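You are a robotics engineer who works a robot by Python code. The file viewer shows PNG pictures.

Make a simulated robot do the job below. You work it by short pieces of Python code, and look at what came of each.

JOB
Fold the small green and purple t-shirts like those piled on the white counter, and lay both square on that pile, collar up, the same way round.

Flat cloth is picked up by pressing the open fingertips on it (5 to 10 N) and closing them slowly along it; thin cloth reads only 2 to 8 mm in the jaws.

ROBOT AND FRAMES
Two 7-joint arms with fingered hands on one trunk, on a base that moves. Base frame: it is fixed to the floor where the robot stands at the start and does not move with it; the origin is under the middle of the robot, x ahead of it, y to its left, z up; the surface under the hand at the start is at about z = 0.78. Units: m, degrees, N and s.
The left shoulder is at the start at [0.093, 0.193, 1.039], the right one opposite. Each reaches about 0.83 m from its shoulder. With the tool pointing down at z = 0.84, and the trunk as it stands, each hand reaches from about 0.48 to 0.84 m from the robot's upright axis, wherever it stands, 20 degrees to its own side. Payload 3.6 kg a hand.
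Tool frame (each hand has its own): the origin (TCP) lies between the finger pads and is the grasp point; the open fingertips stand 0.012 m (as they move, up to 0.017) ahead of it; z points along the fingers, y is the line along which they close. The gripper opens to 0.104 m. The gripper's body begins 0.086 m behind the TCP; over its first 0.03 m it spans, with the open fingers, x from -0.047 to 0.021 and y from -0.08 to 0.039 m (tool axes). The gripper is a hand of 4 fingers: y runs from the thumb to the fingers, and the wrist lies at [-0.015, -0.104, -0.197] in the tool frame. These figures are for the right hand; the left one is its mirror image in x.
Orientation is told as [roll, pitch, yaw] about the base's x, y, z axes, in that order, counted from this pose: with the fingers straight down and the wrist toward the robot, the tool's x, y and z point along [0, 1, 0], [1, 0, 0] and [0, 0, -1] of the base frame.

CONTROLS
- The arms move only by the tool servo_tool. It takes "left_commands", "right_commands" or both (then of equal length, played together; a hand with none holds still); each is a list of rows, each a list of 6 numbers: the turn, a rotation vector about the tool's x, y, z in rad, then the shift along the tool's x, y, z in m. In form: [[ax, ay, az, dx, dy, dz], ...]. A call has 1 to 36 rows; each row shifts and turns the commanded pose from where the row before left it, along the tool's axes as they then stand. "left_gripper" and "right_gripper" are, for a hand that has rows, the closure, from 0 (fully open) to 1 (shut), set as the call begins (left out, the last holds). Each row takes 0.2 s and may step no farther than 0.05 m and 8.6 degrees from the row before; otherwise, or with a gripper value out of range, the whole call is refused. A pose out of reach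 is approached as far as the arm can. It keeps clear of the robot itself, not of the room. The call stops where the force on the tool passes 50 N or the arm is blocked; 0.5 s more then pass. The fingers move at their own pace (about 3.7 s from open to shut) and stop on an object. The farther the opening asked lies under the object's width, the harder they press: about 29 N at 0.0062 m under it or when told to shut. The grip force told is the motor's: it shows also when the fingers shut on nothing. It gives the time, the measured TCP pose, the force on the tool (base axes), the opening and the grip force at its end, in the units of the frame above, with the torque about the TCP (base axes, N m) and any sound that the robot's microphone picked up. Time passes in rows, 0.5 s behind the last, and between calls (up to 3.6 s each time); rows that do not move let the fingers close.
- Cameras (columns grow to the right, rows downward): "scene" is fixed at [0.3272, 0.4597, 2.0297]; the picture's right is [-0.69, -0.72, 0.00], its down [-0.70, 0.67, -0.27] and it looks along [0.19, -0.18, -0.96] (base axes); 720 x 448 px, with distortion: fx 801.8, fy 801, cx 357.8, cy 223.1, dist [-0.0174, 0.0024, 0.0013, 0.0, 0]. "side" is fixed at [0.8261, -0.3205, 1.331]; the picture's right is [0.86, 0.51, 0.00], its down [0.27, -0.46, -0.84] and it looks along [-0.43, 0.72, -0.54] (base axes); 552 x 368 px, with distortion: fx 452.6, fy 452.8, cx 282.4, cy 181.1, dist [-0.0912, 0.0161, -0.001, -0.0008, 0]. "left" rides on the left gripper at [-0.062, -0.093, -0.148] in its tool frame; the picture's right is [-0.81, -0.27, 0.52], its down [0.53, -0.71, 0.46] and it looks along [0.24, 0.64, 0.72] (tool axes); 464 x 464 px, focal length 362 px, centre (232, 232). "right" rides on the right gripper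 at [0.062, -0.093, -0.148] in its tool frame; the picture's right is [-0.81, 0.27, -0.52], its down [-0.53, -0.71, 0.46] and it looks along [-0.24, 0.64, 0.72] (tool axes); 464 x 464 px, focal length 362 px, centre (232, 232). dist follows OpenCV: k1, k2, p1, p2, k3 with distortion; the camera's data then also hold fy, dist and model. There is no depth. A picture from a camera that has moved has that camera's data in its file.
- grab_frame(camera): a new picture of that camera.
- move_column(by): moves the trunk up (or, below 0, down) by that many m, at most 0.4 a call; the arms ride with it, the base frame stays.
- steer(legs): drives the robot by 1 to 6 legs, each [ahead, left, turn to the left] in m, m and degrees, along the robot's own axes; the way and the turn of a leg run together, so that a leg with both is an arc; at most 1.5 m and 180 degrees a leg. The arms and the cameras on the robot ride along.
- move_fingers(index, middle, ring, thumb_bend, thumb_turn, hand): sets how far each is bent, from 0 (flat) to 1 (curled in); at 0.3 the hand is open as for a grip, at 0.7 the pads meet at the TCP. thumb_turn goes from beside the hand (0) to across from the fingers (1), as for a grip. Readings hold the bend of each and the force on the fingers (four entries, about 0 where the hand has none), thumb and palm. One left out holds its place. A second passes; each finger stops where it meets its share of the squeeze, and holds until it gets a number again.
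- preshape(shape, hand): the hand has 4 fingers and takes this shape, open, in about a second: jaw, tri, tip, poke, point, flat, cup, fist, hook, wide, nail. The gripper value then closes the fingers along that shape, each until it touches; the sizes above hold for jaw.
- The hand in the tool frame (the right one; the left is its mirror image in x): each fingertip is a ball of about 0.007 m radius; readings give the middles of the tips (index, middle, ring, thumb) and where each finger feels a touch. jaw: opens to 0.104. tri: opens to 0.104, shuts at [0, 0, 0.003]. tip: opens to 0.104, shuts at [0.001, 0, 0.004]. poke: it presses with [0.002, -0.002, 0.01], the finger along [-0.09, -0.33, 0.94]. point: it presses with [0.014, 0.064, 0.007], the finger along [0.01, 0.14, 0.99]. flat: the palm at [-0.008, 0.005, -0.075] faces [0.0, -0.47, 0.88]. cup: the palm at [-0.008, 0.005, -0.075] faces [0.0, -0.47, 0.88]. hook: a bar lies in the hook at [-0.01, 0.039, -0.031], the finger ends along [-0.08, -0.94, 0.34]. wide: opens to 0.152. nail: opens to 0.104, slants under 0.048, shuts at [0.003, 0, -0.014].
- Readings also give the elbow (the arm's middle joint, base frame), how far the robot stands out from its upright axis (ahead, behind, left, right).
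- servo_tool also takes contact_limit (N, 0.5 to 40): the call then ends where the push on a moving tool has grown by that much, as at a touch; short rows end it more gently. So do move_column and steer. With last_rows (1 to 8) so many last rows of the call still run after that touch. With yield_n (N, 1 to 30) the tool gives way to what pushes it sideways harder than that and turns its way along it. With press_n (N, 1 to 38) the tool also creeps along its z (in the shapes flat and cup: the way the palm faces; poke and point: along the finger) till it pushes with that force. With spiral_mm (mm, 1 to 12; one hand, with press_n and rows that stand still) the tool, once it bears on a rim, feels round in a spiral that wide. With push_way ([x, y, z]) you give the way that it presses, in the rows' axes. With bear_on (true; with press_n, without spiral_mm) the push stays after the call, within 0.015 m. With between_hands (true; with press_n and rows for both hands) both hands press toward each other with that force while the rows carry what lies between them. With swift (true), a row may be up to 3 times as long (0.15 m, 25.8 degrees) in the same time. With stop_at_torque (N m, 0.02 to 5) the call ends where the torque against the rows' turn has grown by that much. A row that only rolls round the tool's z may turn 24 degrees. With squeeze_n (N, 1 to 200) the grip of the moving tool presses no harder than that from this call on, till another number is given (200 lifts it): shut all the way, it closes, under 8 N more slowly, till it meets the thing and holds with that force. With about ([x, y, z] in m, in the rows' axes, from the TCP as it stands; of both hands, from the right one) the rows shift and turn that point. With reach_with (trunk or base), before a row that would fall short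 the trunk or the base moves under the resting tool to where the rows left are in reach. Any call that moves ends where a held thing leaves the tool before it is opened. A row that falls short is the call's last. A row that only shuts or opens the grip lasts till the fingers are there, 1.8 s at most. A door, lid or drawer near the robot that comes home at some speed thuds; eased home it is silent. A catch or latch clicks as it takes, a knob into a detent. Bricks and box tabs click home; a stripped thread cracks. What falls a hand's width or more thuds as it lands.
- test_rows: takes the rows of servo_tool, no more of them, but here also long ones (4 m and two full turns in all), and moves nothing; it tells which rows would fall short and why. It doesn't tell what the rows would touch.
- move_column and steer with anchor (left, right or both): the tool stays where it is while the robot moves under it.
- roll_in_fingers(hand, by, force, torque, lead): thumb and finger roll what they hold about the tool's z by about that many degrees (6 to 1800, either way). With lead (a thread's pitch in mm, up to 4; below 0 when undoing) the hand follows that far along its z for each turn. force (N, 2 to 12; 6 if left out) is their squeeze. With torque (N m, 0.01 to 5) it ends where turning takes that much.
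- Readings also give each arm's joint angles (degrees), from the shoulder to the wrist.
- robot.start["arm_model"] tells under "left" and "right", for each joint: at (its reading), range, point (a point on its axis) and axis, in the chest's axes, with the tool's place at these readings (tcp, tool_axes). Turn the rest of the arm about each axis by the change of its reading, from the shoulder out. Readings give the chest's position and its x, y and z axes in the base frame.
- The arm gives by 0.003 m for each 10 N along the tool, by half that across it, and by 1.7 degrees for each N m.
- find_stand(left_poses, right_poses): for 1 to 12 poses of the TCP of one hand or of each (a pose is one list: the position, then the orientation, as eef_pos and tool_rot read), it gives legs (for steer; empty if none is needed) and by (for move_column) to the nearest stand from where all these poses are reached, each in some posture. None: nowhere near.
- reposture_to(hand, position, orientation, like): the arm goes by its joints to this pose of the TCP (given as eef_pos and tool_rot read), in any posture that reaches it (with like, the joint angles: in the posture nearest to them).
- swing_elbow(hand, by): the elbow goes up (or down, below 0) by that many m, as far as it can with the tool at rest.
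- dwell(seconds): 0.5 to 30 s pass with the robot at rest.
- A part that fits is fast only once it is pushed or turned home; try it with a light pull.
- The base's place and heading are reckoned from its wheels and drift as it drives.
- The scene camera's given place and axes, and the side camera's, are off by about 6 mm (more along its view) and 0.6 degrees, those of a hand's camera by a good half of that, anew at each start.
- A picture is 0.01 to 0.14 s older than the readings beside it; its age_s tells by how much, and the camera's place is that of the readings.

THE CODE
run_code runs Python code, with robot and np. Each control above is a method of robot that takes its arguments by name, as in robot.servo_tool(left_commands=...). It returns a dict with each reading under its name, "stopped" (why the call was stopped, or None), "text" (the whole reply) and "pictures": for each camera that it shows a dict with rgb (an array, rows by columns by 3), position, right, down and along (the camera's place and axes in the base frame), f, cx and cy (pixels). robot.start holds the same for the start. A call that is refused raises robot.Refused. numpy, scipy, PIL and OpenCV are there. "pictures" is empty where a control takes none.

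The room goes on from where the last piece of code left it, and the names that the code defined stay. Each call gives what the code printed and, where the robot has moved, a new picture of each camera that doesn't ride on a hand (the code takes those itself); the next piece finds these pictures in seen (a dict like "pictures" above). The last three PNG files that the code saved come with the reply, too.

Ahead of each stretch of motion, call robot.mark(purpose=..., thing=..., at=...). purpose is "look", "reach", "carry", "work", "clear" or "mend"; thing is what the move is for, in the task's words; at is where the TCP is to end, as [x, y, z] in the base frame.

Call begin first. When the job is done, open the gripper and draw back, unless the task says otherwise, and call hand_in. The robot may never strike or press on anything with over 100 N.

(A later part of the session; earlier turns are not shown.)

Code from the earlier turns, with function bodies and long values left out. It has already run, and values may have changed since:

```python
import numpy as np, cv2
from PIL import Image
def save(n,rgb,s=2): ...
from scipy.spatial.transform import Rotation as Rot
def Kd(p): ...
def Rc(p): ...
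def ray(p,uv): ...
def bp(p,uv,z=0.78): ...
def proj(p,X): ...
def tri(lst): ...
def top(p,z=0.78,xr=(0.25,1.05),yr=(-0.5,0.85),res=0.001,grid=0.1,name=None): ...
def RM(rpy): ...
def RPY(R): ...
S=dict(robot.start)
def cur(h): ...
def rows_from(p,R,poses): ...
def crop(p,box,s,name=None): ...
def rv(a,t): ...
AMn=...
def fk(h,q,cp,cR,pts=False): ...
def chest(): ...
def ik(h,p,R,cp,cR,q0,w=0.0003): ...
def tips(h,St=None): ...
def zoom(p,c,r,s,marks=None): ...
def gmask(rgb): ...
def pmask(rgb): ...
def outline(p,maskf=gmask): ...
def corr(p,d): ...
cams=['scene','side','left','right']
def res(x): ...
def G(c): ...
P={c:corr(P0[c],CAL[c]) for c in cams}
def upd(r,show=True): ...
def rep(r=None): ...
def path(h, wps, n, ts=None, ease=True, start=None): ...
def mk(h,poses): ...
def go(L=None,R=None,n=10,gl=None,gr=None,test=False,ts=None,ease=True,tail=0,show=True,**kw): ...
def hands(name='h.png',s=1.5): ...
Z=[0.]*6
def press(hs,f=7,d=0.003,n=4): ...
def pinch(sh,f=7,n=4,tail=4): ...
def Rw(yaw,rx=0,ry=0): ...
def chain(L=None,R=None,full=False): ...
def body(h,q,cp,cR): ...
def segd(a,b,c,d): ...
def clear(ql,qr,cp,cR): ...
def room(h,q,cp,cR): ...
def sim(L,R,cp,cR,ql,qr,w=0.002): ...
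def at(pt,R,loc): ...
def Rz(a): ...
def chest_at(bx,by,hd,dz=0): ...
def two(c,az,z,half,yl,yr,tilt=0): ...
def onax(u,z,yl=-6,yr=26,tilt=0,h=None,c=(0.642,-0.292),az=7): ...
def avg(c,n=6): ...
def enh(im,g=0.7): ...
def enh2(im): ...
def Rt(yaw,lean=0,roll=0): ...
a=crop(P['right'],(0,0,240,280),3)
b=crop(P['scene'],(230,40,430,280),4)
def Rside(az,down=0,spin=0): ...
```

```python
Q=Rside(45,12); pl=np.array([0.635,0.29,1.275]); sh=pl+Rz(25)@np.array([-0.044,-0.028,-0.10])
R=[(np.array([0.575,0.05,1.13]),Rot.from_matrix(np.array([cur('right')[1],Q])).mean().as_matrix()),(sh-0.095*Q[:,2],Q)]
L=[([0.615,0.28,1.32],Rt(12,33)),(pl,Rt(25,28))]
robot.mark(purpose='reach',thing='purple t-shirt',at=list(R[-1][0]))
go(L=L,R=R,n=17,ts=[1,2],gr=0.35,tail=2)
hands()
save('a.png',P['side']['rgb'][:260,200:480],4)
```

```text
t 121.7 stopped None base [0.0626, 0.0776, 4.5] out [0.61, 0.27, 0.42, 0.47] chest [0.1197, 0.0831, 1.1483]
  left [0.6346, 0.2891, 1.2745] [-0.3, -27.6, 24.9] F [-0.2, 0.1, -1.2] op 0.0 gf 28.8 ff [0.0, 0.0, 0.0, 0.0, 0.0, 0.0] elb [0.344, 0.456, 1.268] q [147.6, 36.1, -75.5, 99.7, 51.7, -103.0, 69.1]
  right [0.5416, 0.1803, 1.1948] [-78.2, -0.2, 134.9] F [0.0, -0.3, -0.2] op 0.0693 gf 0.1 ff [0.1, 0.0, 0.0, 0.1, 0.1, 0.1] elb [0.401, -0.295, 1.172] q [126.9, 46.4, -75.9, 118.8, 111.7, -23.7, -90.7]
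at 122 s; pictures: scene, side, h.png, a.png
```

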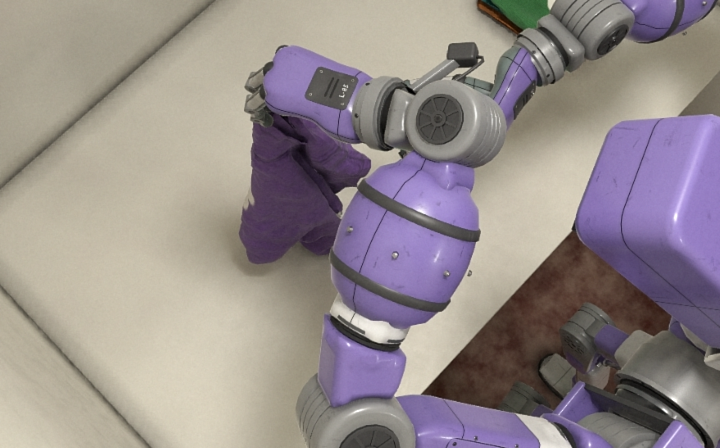

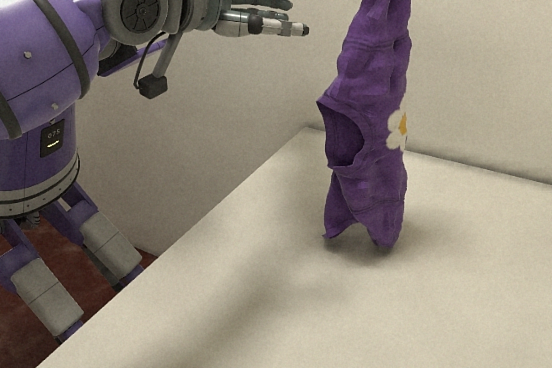

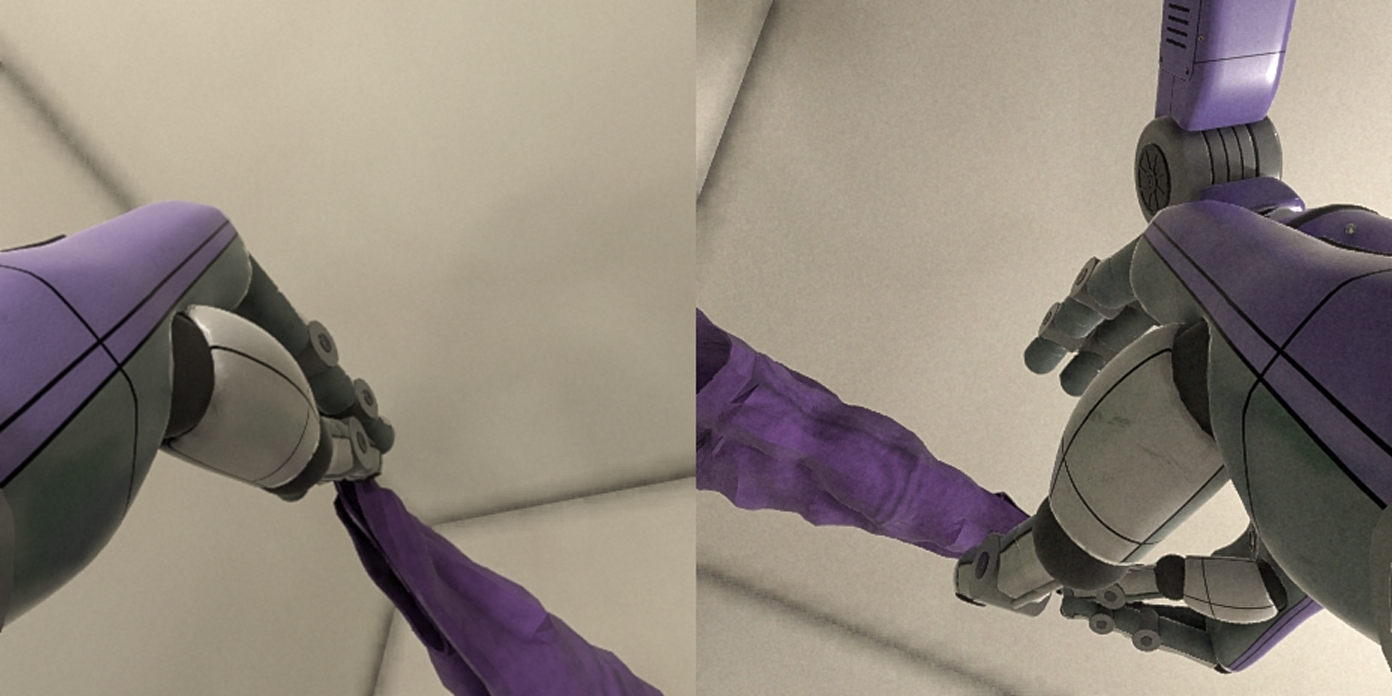

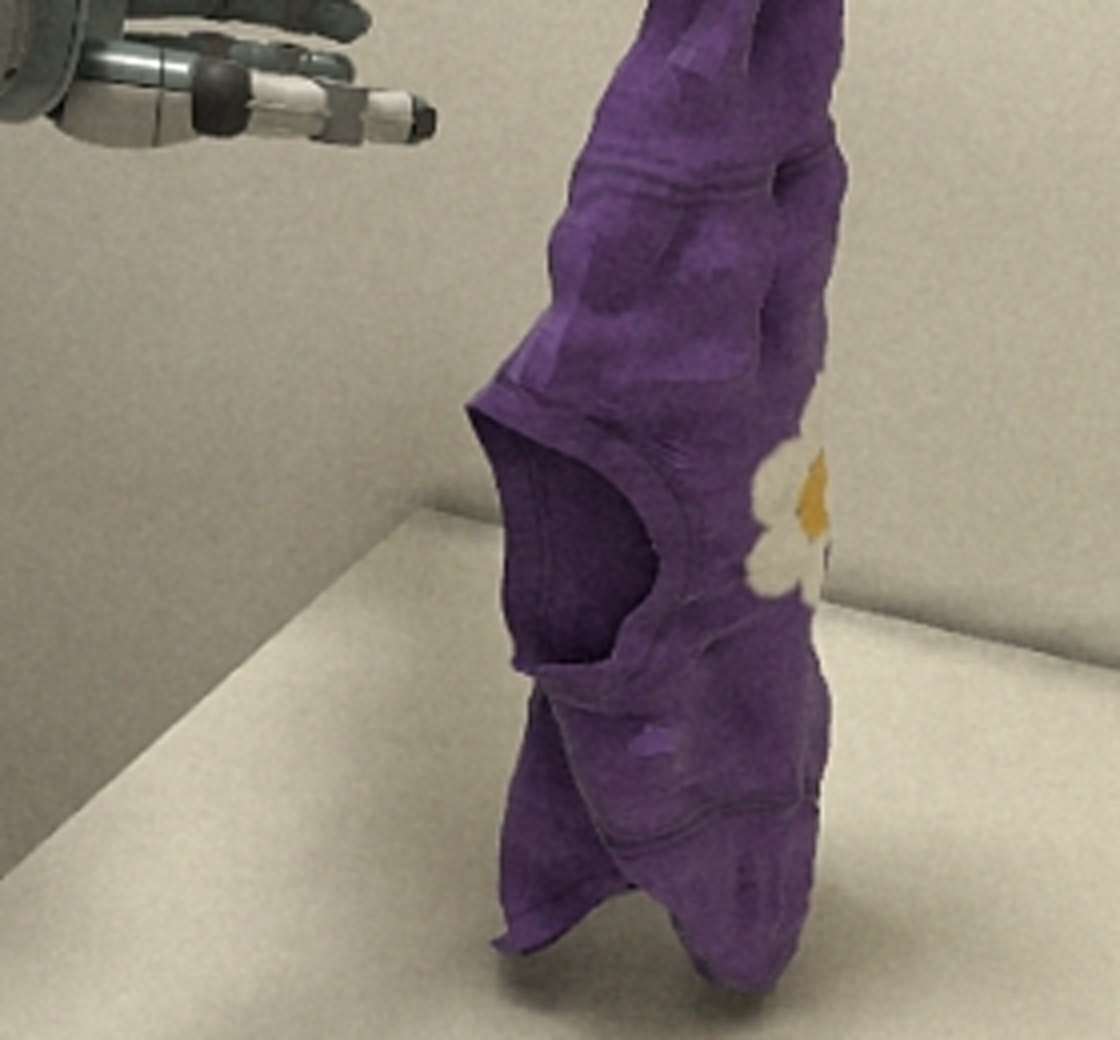

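```python
for c in cams: P[c]=avg(c,2)
a=crop(P['right'],(0,170,260,420),4);b=crop(P['side'],(290,0,430,140),7);c=crop(P['scene'],(220,70,400,280),4)
Image.fromarray(a).save('a.png');Image.fromarray(b).save('b.png');Image.fromarray(c).save('c.png')
```

```text
at 122 s; pictures: a.png, b.png, c.png
```

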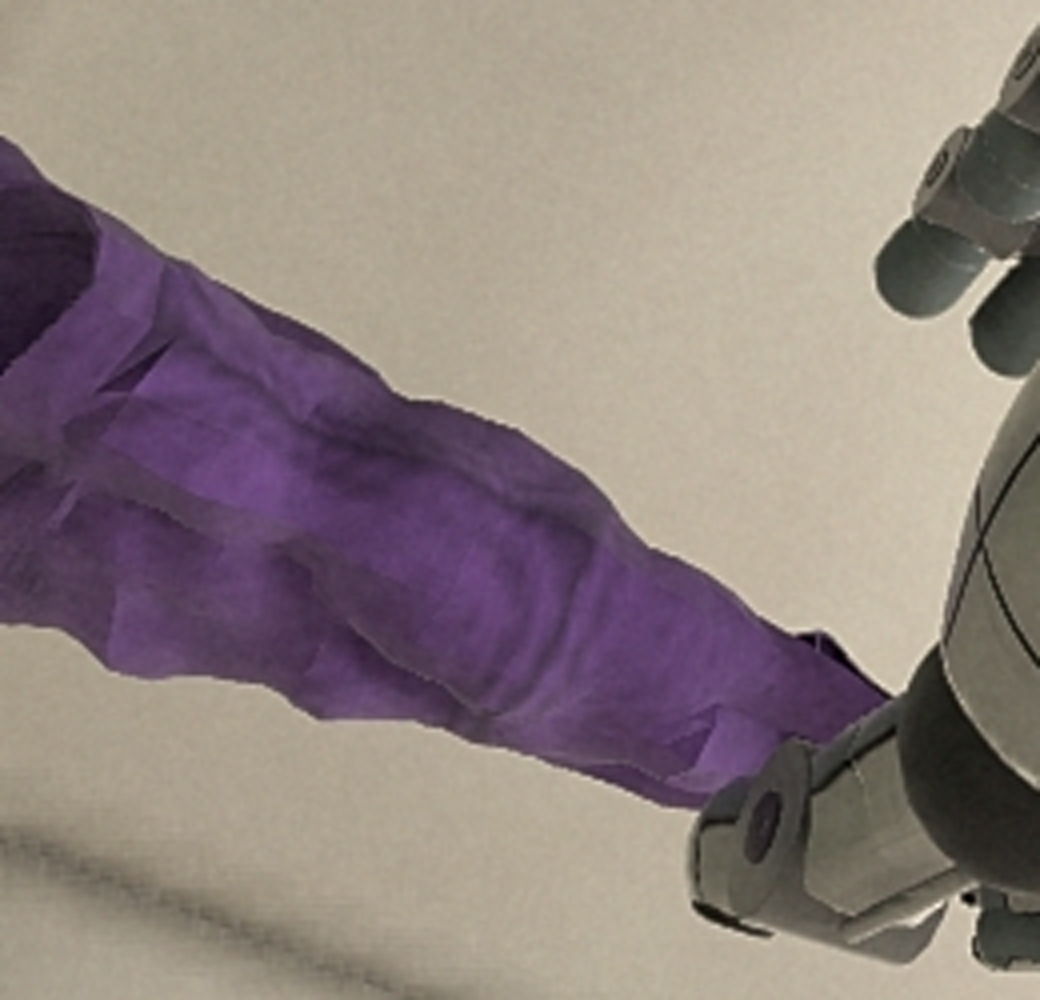

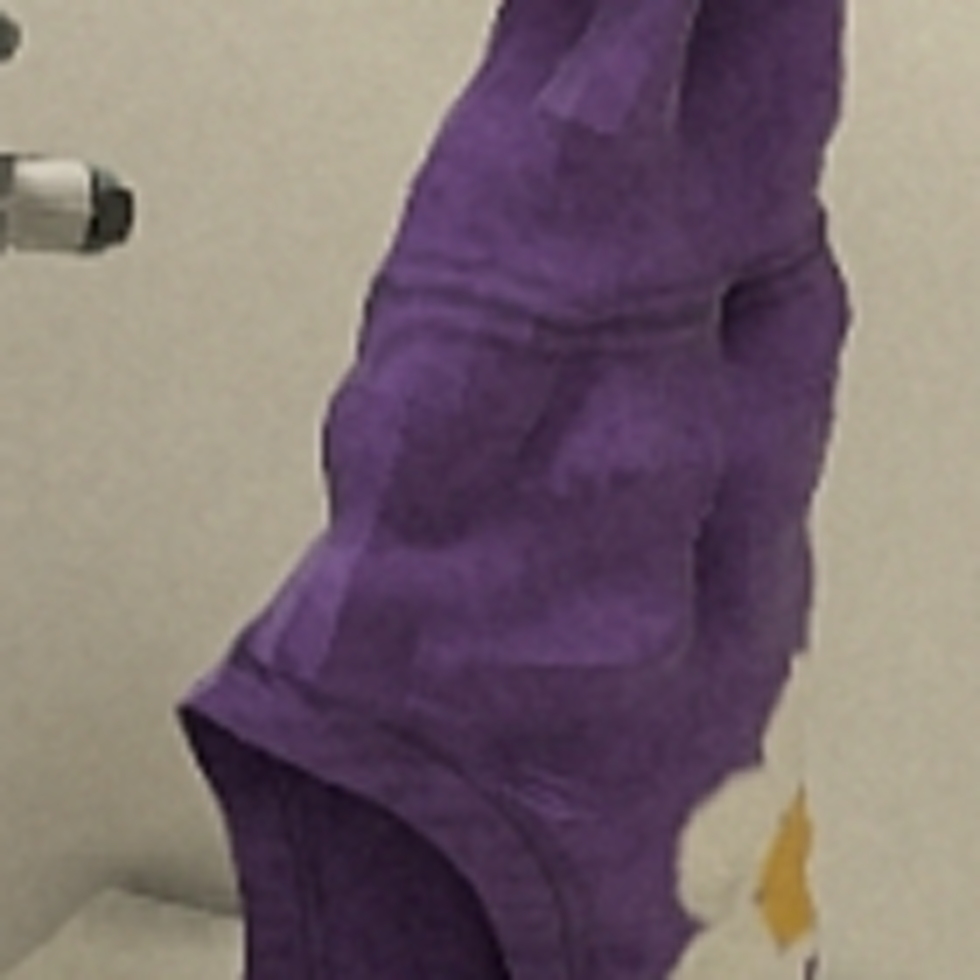

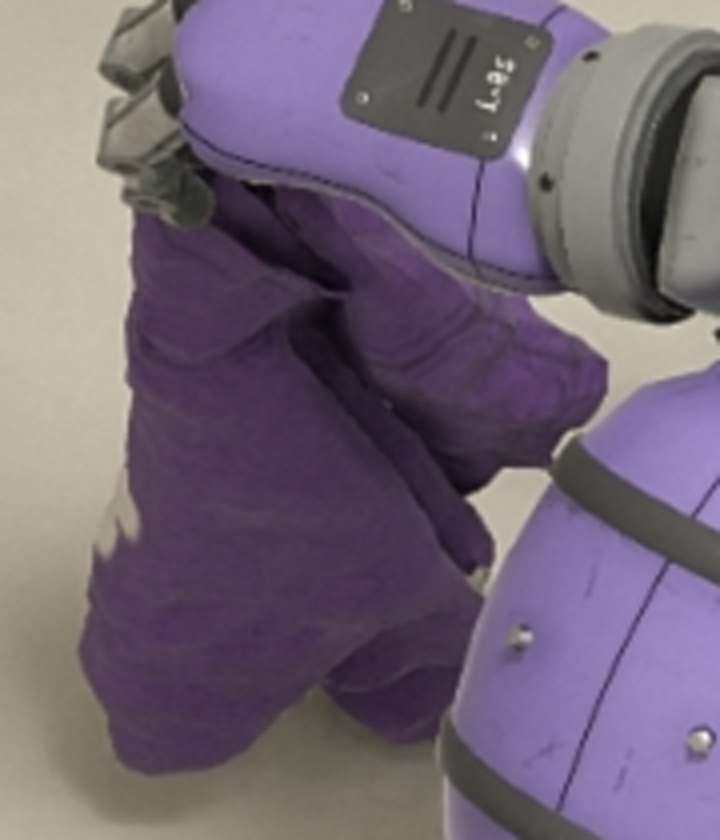

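```python
J,e=tri([(P['right'],(149,305.5)),(P['side'],(344.3,40))]);print('junction',J,e)
print('collar tip',tri([(P['right'],(24.5,227)),(P['side'],(315.3,101))]))
print('seam front ridge',tri([(P['right'],(120,349)),(P['side'],(393,45))]))
print('patch',tri([(P['right'],(179,347)),(P['side'],(367,14.5))]))
print(proj(P['scene'],J), tips('right').round(3), proj(P['side'],tips('right')).round(1))
```

```text
junction [0.58479248 0.24913808 1.16125175] [array([0.2, 0. ]), array([0. , 0.1])]
collar tip (array([0.55956885, 0.21771268, 1.07706222]), [array([1.6, 0.4]), array([-0.1,  0.6])])
seam front ridge (array([0.64201335, 0.28670361, 1.15391637]), [array([0.2, 0. ]), array([0. , 0.1])])
patch (array([0.60958644, 0.2622452 , 1.19515348]), [array([ 1.1, -0. ]), array([0.2, 0.6])])
[[336.11062684 146.09186107]] [[0.515 0.212 1.188]
 [0.517 0.213 1.205]
 [0.517 0.213 1.221]
 [0.573 0.152 1.194]] [[286.   19.1]
 [288.3   6.5]
 [287.6  -6.6]
 [303.4  30.6]]
at 122 s; pictures: none, as the robot has not moved
```

```python
Q=Rside(43,12); g=J+0.021*np.array([np.cos(np.radians(42)),np.sin(np.radians(42)),0])+[0,0,-0.001]
robot.mark(purpose='reach',thing='purple t-shirt',at=list(g))
go(R=[(g-0.05*Q[:,2],Q),(g,Q)],n=9,gr=0.47,show=False)
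hands('a.png')
robot.mark(purpose='work',thing='purple t-shirt',at=list(g))
upd(robot.servo_tool(right_commands=[Z]*2,right_gripper=1))
print(S['right_fingertips'])
hands()
save('b.png',P['side']['rgb'][:200,240:460],4)
```

```text
t 127.3 stopped None base [0.0626, 0.0776, 4.5] out [0.61, 0.27, 0.42, 0.38] chest [0.1195, 0.0832, 1.1498]
  left [0.6346, 0.2891, 1.2746] [-0.3, -27.7, 24.9] F [-0.4, -0.1, -1.4] op 0.0 gf 29.0 ff [0.0, 0.0, 0.0, 0.0, 0.1, 0.0] elb [0.344, 0.456, 1.269] q [147.4, 36.2, -75.6, 100.0, 51.6, -102.9, 69.2]
  right [0.5997, 0.2636, 1.16] [-77.9, 0.0, 133.3] F [0.3, 0.0, 0.0] op 0.0 gf 29.2 ff [0.1, 0.1, 0.0, 0.0, 0.1, 0.0] elb [0.446, -0.213, 1.163] q [123.9, 29.5, -80.8, 102.2, 104.2, -19.9, -91.3]
[[0.0062, 0.002, 0.0047], [-0.0076, 0.0028, 0.0036], [-0.0264, 0.0, 0.0002], [-0.0011, -0.0077, 0.0043]]
at 128 s; pictures: scene, side, a.png, h.png, b.png
```

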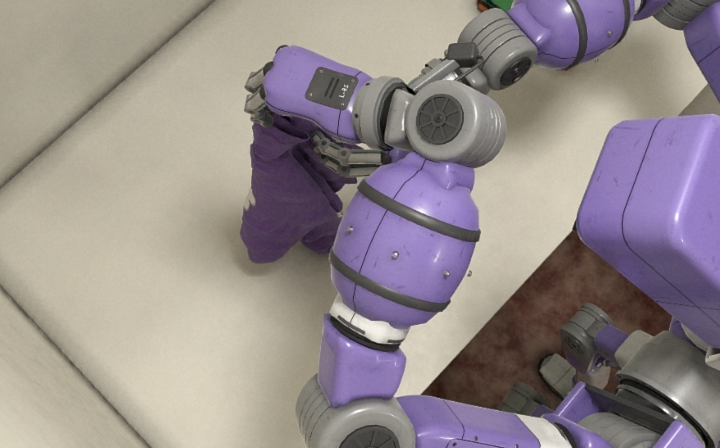

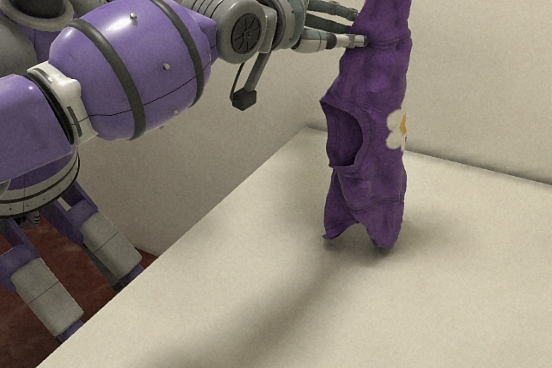

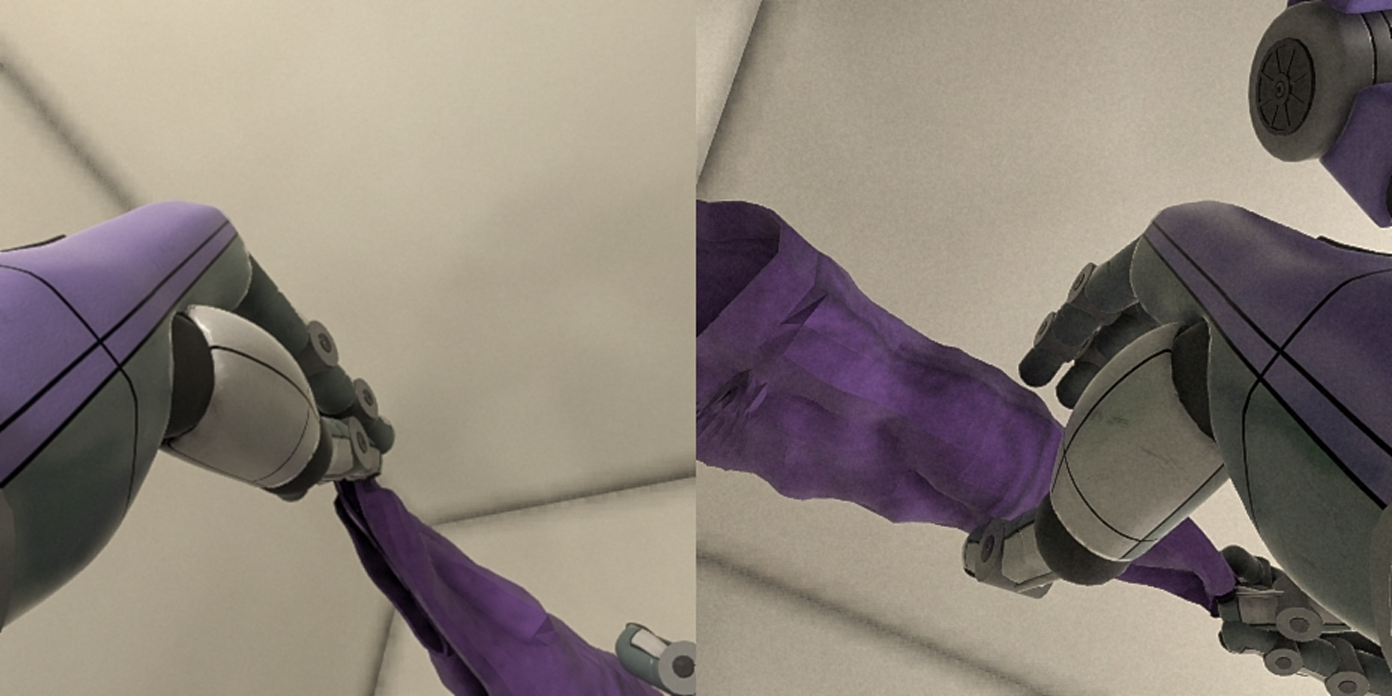

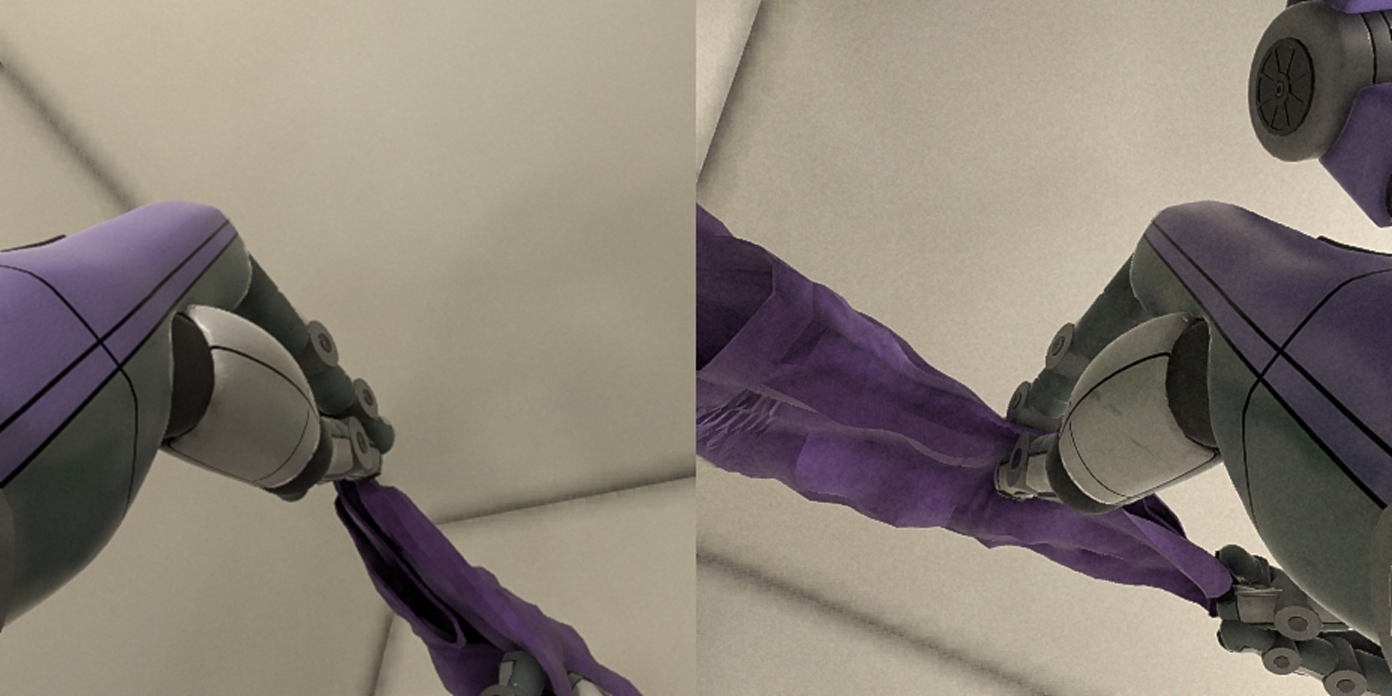

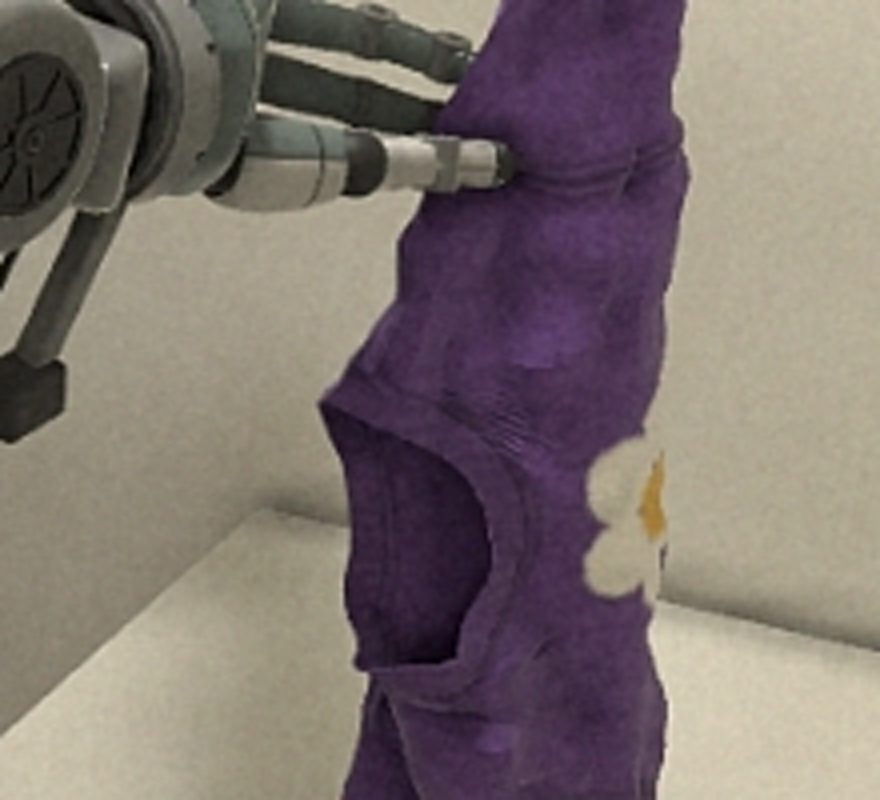

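```python
def mid(A,B,t=0.5):
    return A@Rot.from_rotvec(t*Rot.from_matrix(A.T@B).as_rotvec()).as_matrix()
pl,Ql=cur('left');pr,Qr=cur('right')
QL=Rside(-22,10);QR=Rside(-15,28)
L=[(pl,Ql),([0.615,0.35,1.29],mid(Ql,QL,0.15)),([0.575,0.385,1.20],mid(Ql,QL,0.5)),([0.555,0.31,1.07],mid(Ql,QL,0.85)),([0.565,0.225,1.035],QL)]
R=[(pr,Qr),([0.605,0.235,1.165],mid(Qr,QR,0.1)),([0.64,0.18,1.23],mid(Qr,QR,0.5)),([0.675,0.155,1.28],mid(Qr,QR,0.9)),([0.68,0.15,1.285],QR)]
print(chain(L,R)); 
sim(L+[([0.67,0.16,1.02],QL)],R+[R[-1]],*chest(),S['left_joint angles'],S['right_joint angles'])
print(chain(L+[([0.67,0.16,1.02],QL)],R+[R[-1]]))
```

```text
['left hand would fall short: row 4, 5 (row 4: joint 4 at its end (1 is at the shoulder); short by 0.074 m and 14.0 degrees; another posture of the arm reaches the last pose; with reach_with the robot looks for a place from which the rows are in reach)']
0 0 [ 147   36  -76  100   52 -103   69] [124  29 -81 102 104 -20 -91] [0.077 5.    5.   ] (np.float64(0.31), np.float64(0.175)) (np.float64(0.31), np.float64(0.238))
0 0 [146  49 -70 106  54 -99  74] [128  34 -83 107  90 -19 -72] [0.129 5.    5.   ] (np.float64(0.31), np.float64(0.122)) (np.float64(0.31), np.float64(0.216))
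0 0 [132  73 -70 132  47 -83 110] [136  34 -77 107  65 -42 -32] [0.129 6.    4.   ] (np.float64(0.31), np.float64(0.05)) (np.float64(0.31), np.float64(0.216))
34 0 [ 97  64 -73 142   3 -88 156] [147  23 -79  93  63 -62 -18] [0.182 6.    6.   ] (np.float64(0.249), np.float64(0.072)) (np.float64(0.31), np.float64(0.268))
2 0 [  88   43  -80  142  -19 -107  166] [149  20 -81  90  62 -67 -15] [0.176 6.    6.   ] (np.float64(0.184), np.float64(0.144)) (np.float64(0.31), np.float64(0.283))
0 0 [ 92  27 -79 116 -16 -96 166] [149  20 -81  90  62 -67 -15] [0.151 6.    6.   ] (np.float64(0.178), np.float64(0.218)) (np.float64(0.31), np.float64(0.283))
['left hand would fall short: row 4, 5, 6 (row 4: joint 4 at its end (1 is at the shoulder); short by 0.074 m and 14.0 degrees; another posture of the arm reaches the last pose; with reach_with the robot looks for a place from which the rows are in reach)']
at 128 s; pictures: scene, side
```

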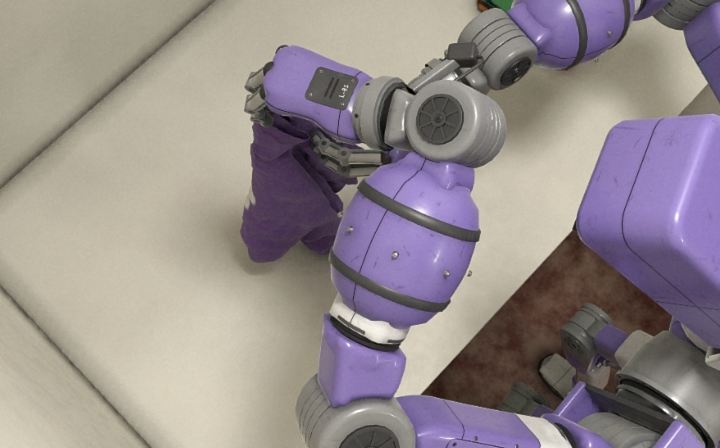

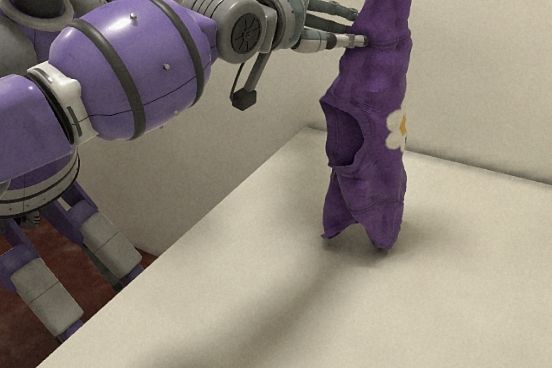

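```python
cp,cR=chest()
def marg(h,q): rg=AMn[h]['rg']; return np.minimum(q-rg[:,0],rg[:,1]-q).min()
for pos in [(0.69,0.15,1.03),(0.69,0.22,1.03)]:
  for az in [0,-20,-40,-60]:
    o=[]
    for dn in [10,25,40]:
        Q=Rside(az,dn); res_=[]
        for back in [0.08,0]:
            q,e=ik('left',np.array(pos)-back*Q[:,2],Q,cp,cR,np.array([95,35,-60,115,0,-85,130.]),w=0.002); res_.append((int(e*1000),int(marg('left',q))))
        o.append((dn,res_,q.round().astype(int).tolist()))
    print(pos,az); [print('   ',x) for x in o]
```

```text
(0.69, 0.15, 1.03) 0
    (10, [(0, 2), (0, 2)], [88, 7, -70, 96, -30, -112, 159])
    (25, [(0, 2), (0, 2)], [82, -1, -53, 95, -33, -113, 137])
    (40, [(37, 2), (7, 2)], [123, 9, -92, 89, 39, -113, 170])
(0.69, 0.15, 1.03) -20
    (10, [(0, 11), (0, 17)], [83, 20, -66, 110, -23, -93, 155])
    (25, [(0, 2), (0, 13)], [90, 18, -63, 109, -8, -102, 143])
    (40, [(0, 2), (0, 5)], [96, 14, -61, 104, 6, -110, 134])
(0.69, 0.15, 1.03) -40
    (10, [(0, 12), (0, 22)], [80, 32, -60, 115, -11, -67, 150])
    (25, [(0, 13), (0, 28)], [88, 30, -60, 115, 6, -79, 136])
    (40, [(0, 16), (0, 24)], [96, 26, -59, 110, 19, -90, 124])
(0.69, 0.15, 1.03) -60
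    (10, [(0, 24), (0, 33)], [81, 41, -57, 111, 8, -37, 139])
    (25, [(0, 24), (0, 32)], [90, 41, -60, 111, 25, -51, 122])
    (40, [(0, 28), (0, 35)], [96, 35, -58, 108, 35, -68, 108])
(0.69, 0.22, 1.03) 0
    (10, [(0, 2), (0, 6)], [85, 18, -66, 104, -28, -109, 158])
    (25, [(0, 2), (0, 2)], [84, 13, -54, 104, -22, -113, 140])
    (40, [(24, 2), (0, 2)], [122, 21, -91, 98, 35, -113, 168])
(0.69, 0.22, 1.03) -20
    (10, [(0, 10), (0, 17)], [81, 31, -61, 116, -19, -87, 155])
    (25, [(0, 7), (0, 18)], [87, 29, -59, 115, -3, -96, 142])
    (40, [(0, 2), (0, 9)], [94, 26, -57, 110, 10, -105, 132])
(0.69, 0.22, 1.03) -40
    (10, [(0, 12), (0, 21)], [77, 43, -55, 117, -6, -58, 150])
    (25, [(0, 13), (0, 26)], [86, 42, -56, 117, 12, -70, 135])
    (40, [(0, 20), (0, 30)], [94, 38, -56, 113, 24, -84, 121])
(0.69, 0.22, 1.03) -60
    (10, [(0, 28), (0, 33)], [81, 52, -57, 109, 14, -27, 138])
    (25, [(0, 27), (0, 33)], [91, 52, -60, 110, 34, -42, 117])
    (40, [(0, 31), (0, 35)], [94, 46, -55, 108, 43, -61, 101])
at 128 s; pictures: none, as the robot has not moved
```

```python
QL=Rside(-42,20);QR=Rside(-32,25)
L=[(pl+[0,0.003,0.003],Ql),([0.63,0.36,1.30],mid(Ql,QL,0.15)),([0.62,0.40,1.21],mid(Ql,QL,0.5)),([0.60,0.33,1.10],mid(Ql,QL,0.85)),([0.59,0.27,1.065],QL)]
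R=[(pr,Qr),([0.605,0.235,1.165],mid(Qr,QR,0.1)),([0.64,0.18,1.23],mid(Qr,QR,0.45)),([0.675,0.155,1.28],mid(Qr,QR,0.88)),([0.68,0.15,1.29],QR)]
print(chain(L,R)); sim(L,R,*chest(),S['left_joint angles'],S['right_joint angles'])
robot.mark(purpose='reach',thing='purple t-shirt',at=L[-1][0])
go(L=L,R=R,n=28,ts=[3,8,15,23,28],ease=False,gl=0.45,tail=2)
hands()
save('a.png',P['side']['rgb'][:330,220:552],3)
```

```text
ok
0 0 [ 148   36  -75  100   52 -103   69] [124  29 -81 102 104 -20 -91] [0.081 5.    5.   ] (np.float64(0.31), np.float64(0.174)) (np.float64(0.31), np.float64(0.238))
0 0 [147  47 -70  98  56 -96  67] [123  33 -78 108  80 -23 -64] [0.145 5.    5.   ] (np.float64(0.31), np.float64(0.128)) (np.float64(0.31), np.float64(0.219))
0 0 [132  69 -69 114  59 -74  89] [130  31 -71 110  54 -50 -27] [0.133 6.    4.   ] (np.float64(0.31), np.float64(0.059)) (np.float64(0.31), np.float64(0.229))
0 0 [112  77 -73 134  33 -58 135] [143  15 -75  92  48 -79  -9] [0.158 6.    6.   ] (np.float64(0.303), np.float64(0.044)) (np.float64(0.31), np.float64(0.31))
0 0 [101  69 -74 140  14 -64 155] [146  10 -76  84  47 -86  -6] [0.138 6.    6.   ] (np.float64(0.265), np.float64(0.058)) (np.float64(0.31), np.float64(0.339))
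t 135.0 stopped None base [0.0626, 0.0776, 4.5] out [0.64, 0.27, 0.54, 0.28] chest [0.1197, 0.0831, 1.1476]
  left [0.5903, 0.2709, 1.0651] [-70.0, -0.1, 48.3] F [-1.7, 1.4, -1.4] op 0.0554 gf 0.1 ff [0.0, 0.0, 0.0, 0.1, 0.0, 0.1] elb [0.231, 0.568, 1.097] q [99.3, 69.2, -71.5, 140.0, 14.3, -64.7, 154.3]
  right [0.6796, 0.1496, 1.2908] [-65.2, 0.2, 57.6] F [0.0, 0.0, -0.7] op 0.0 gf 28.7 ff [0.0, 0.0, 0.1, 0.0, 0.0, 0.1] elb [0.419, -0.115, 1.301] q [151.3, 10.6, -83.2, 83.3, 52.6, -82.0, -3.4]
at 135 s; pictures: scene, side, h.png, a.png
```

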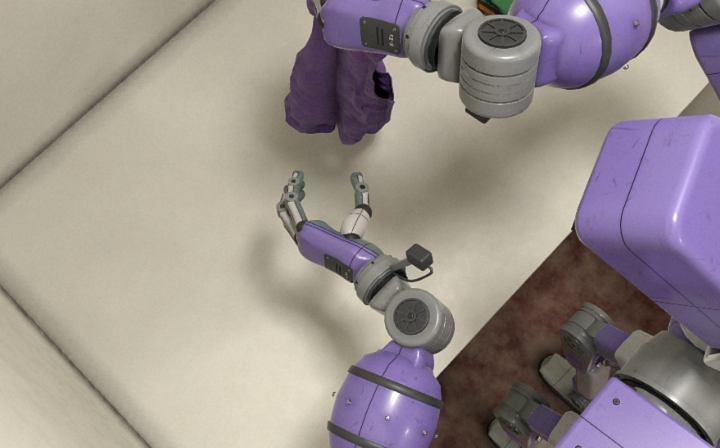

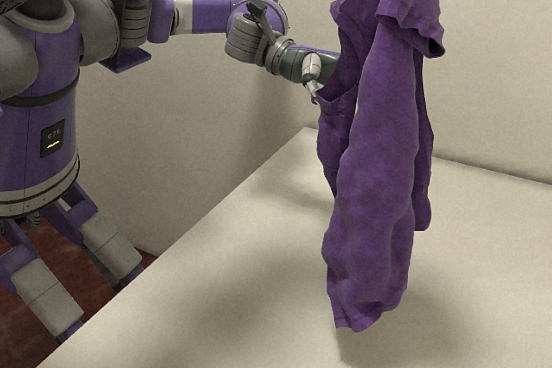

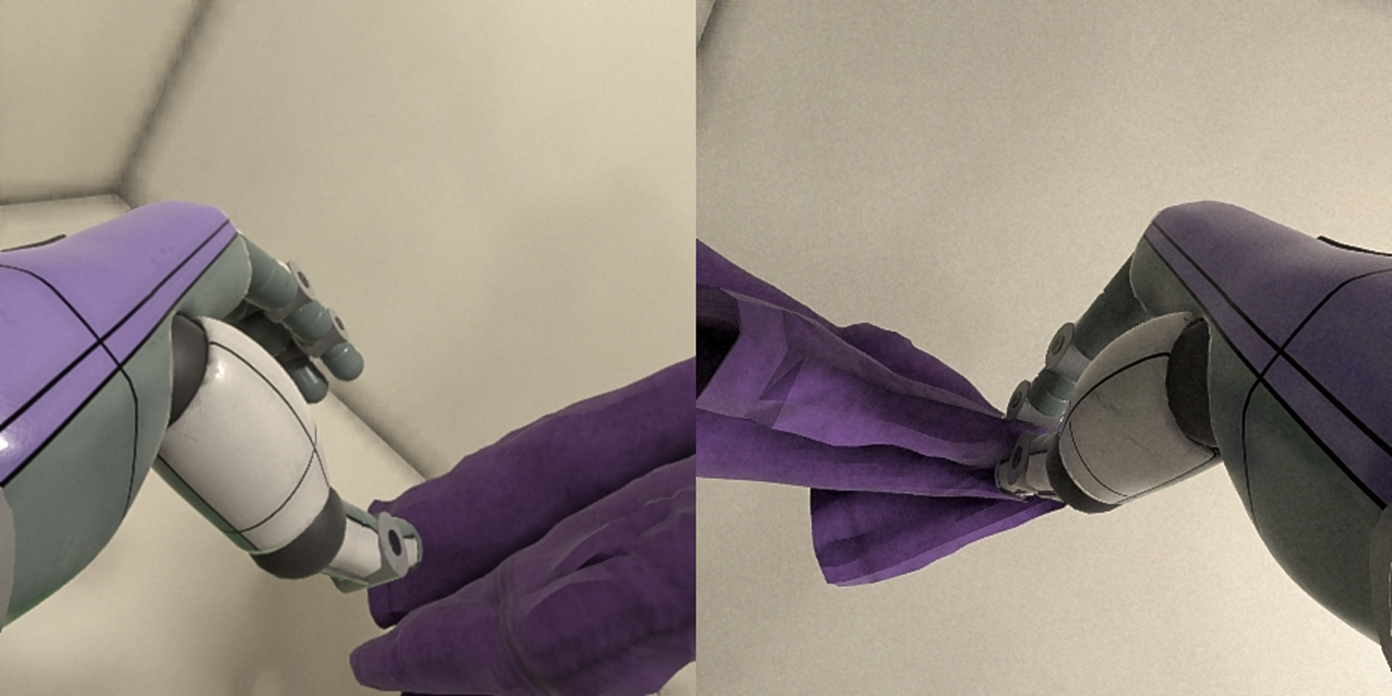

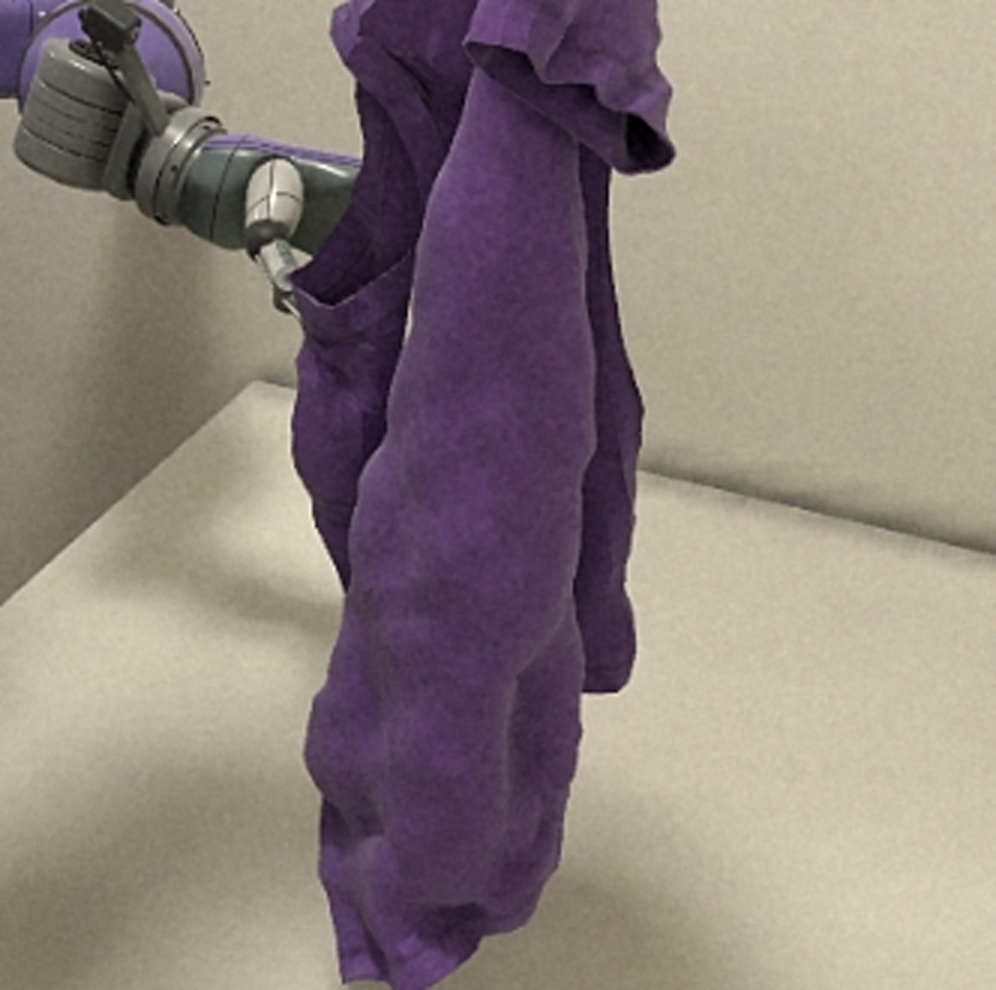

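```python
for c in cams: P[c]=avg(c,3)
a=crop(P['left'],(220,230,464,464),4);b=crop(P['side'],(300,60,400,230),6);c=crop(P['scene'],(275,30,415,160),7)
Image.fromarray(np.hstack([a,enh2(a)])).save('a.png');Image.fromarray(np.hstack([b,enh2(b)])).save('b.png');Image.fromarray(np.hstack([c,enh2(c)])).save('c.png')
```

```text
at 136 s; pictures: a.png, b.png, c.png
```

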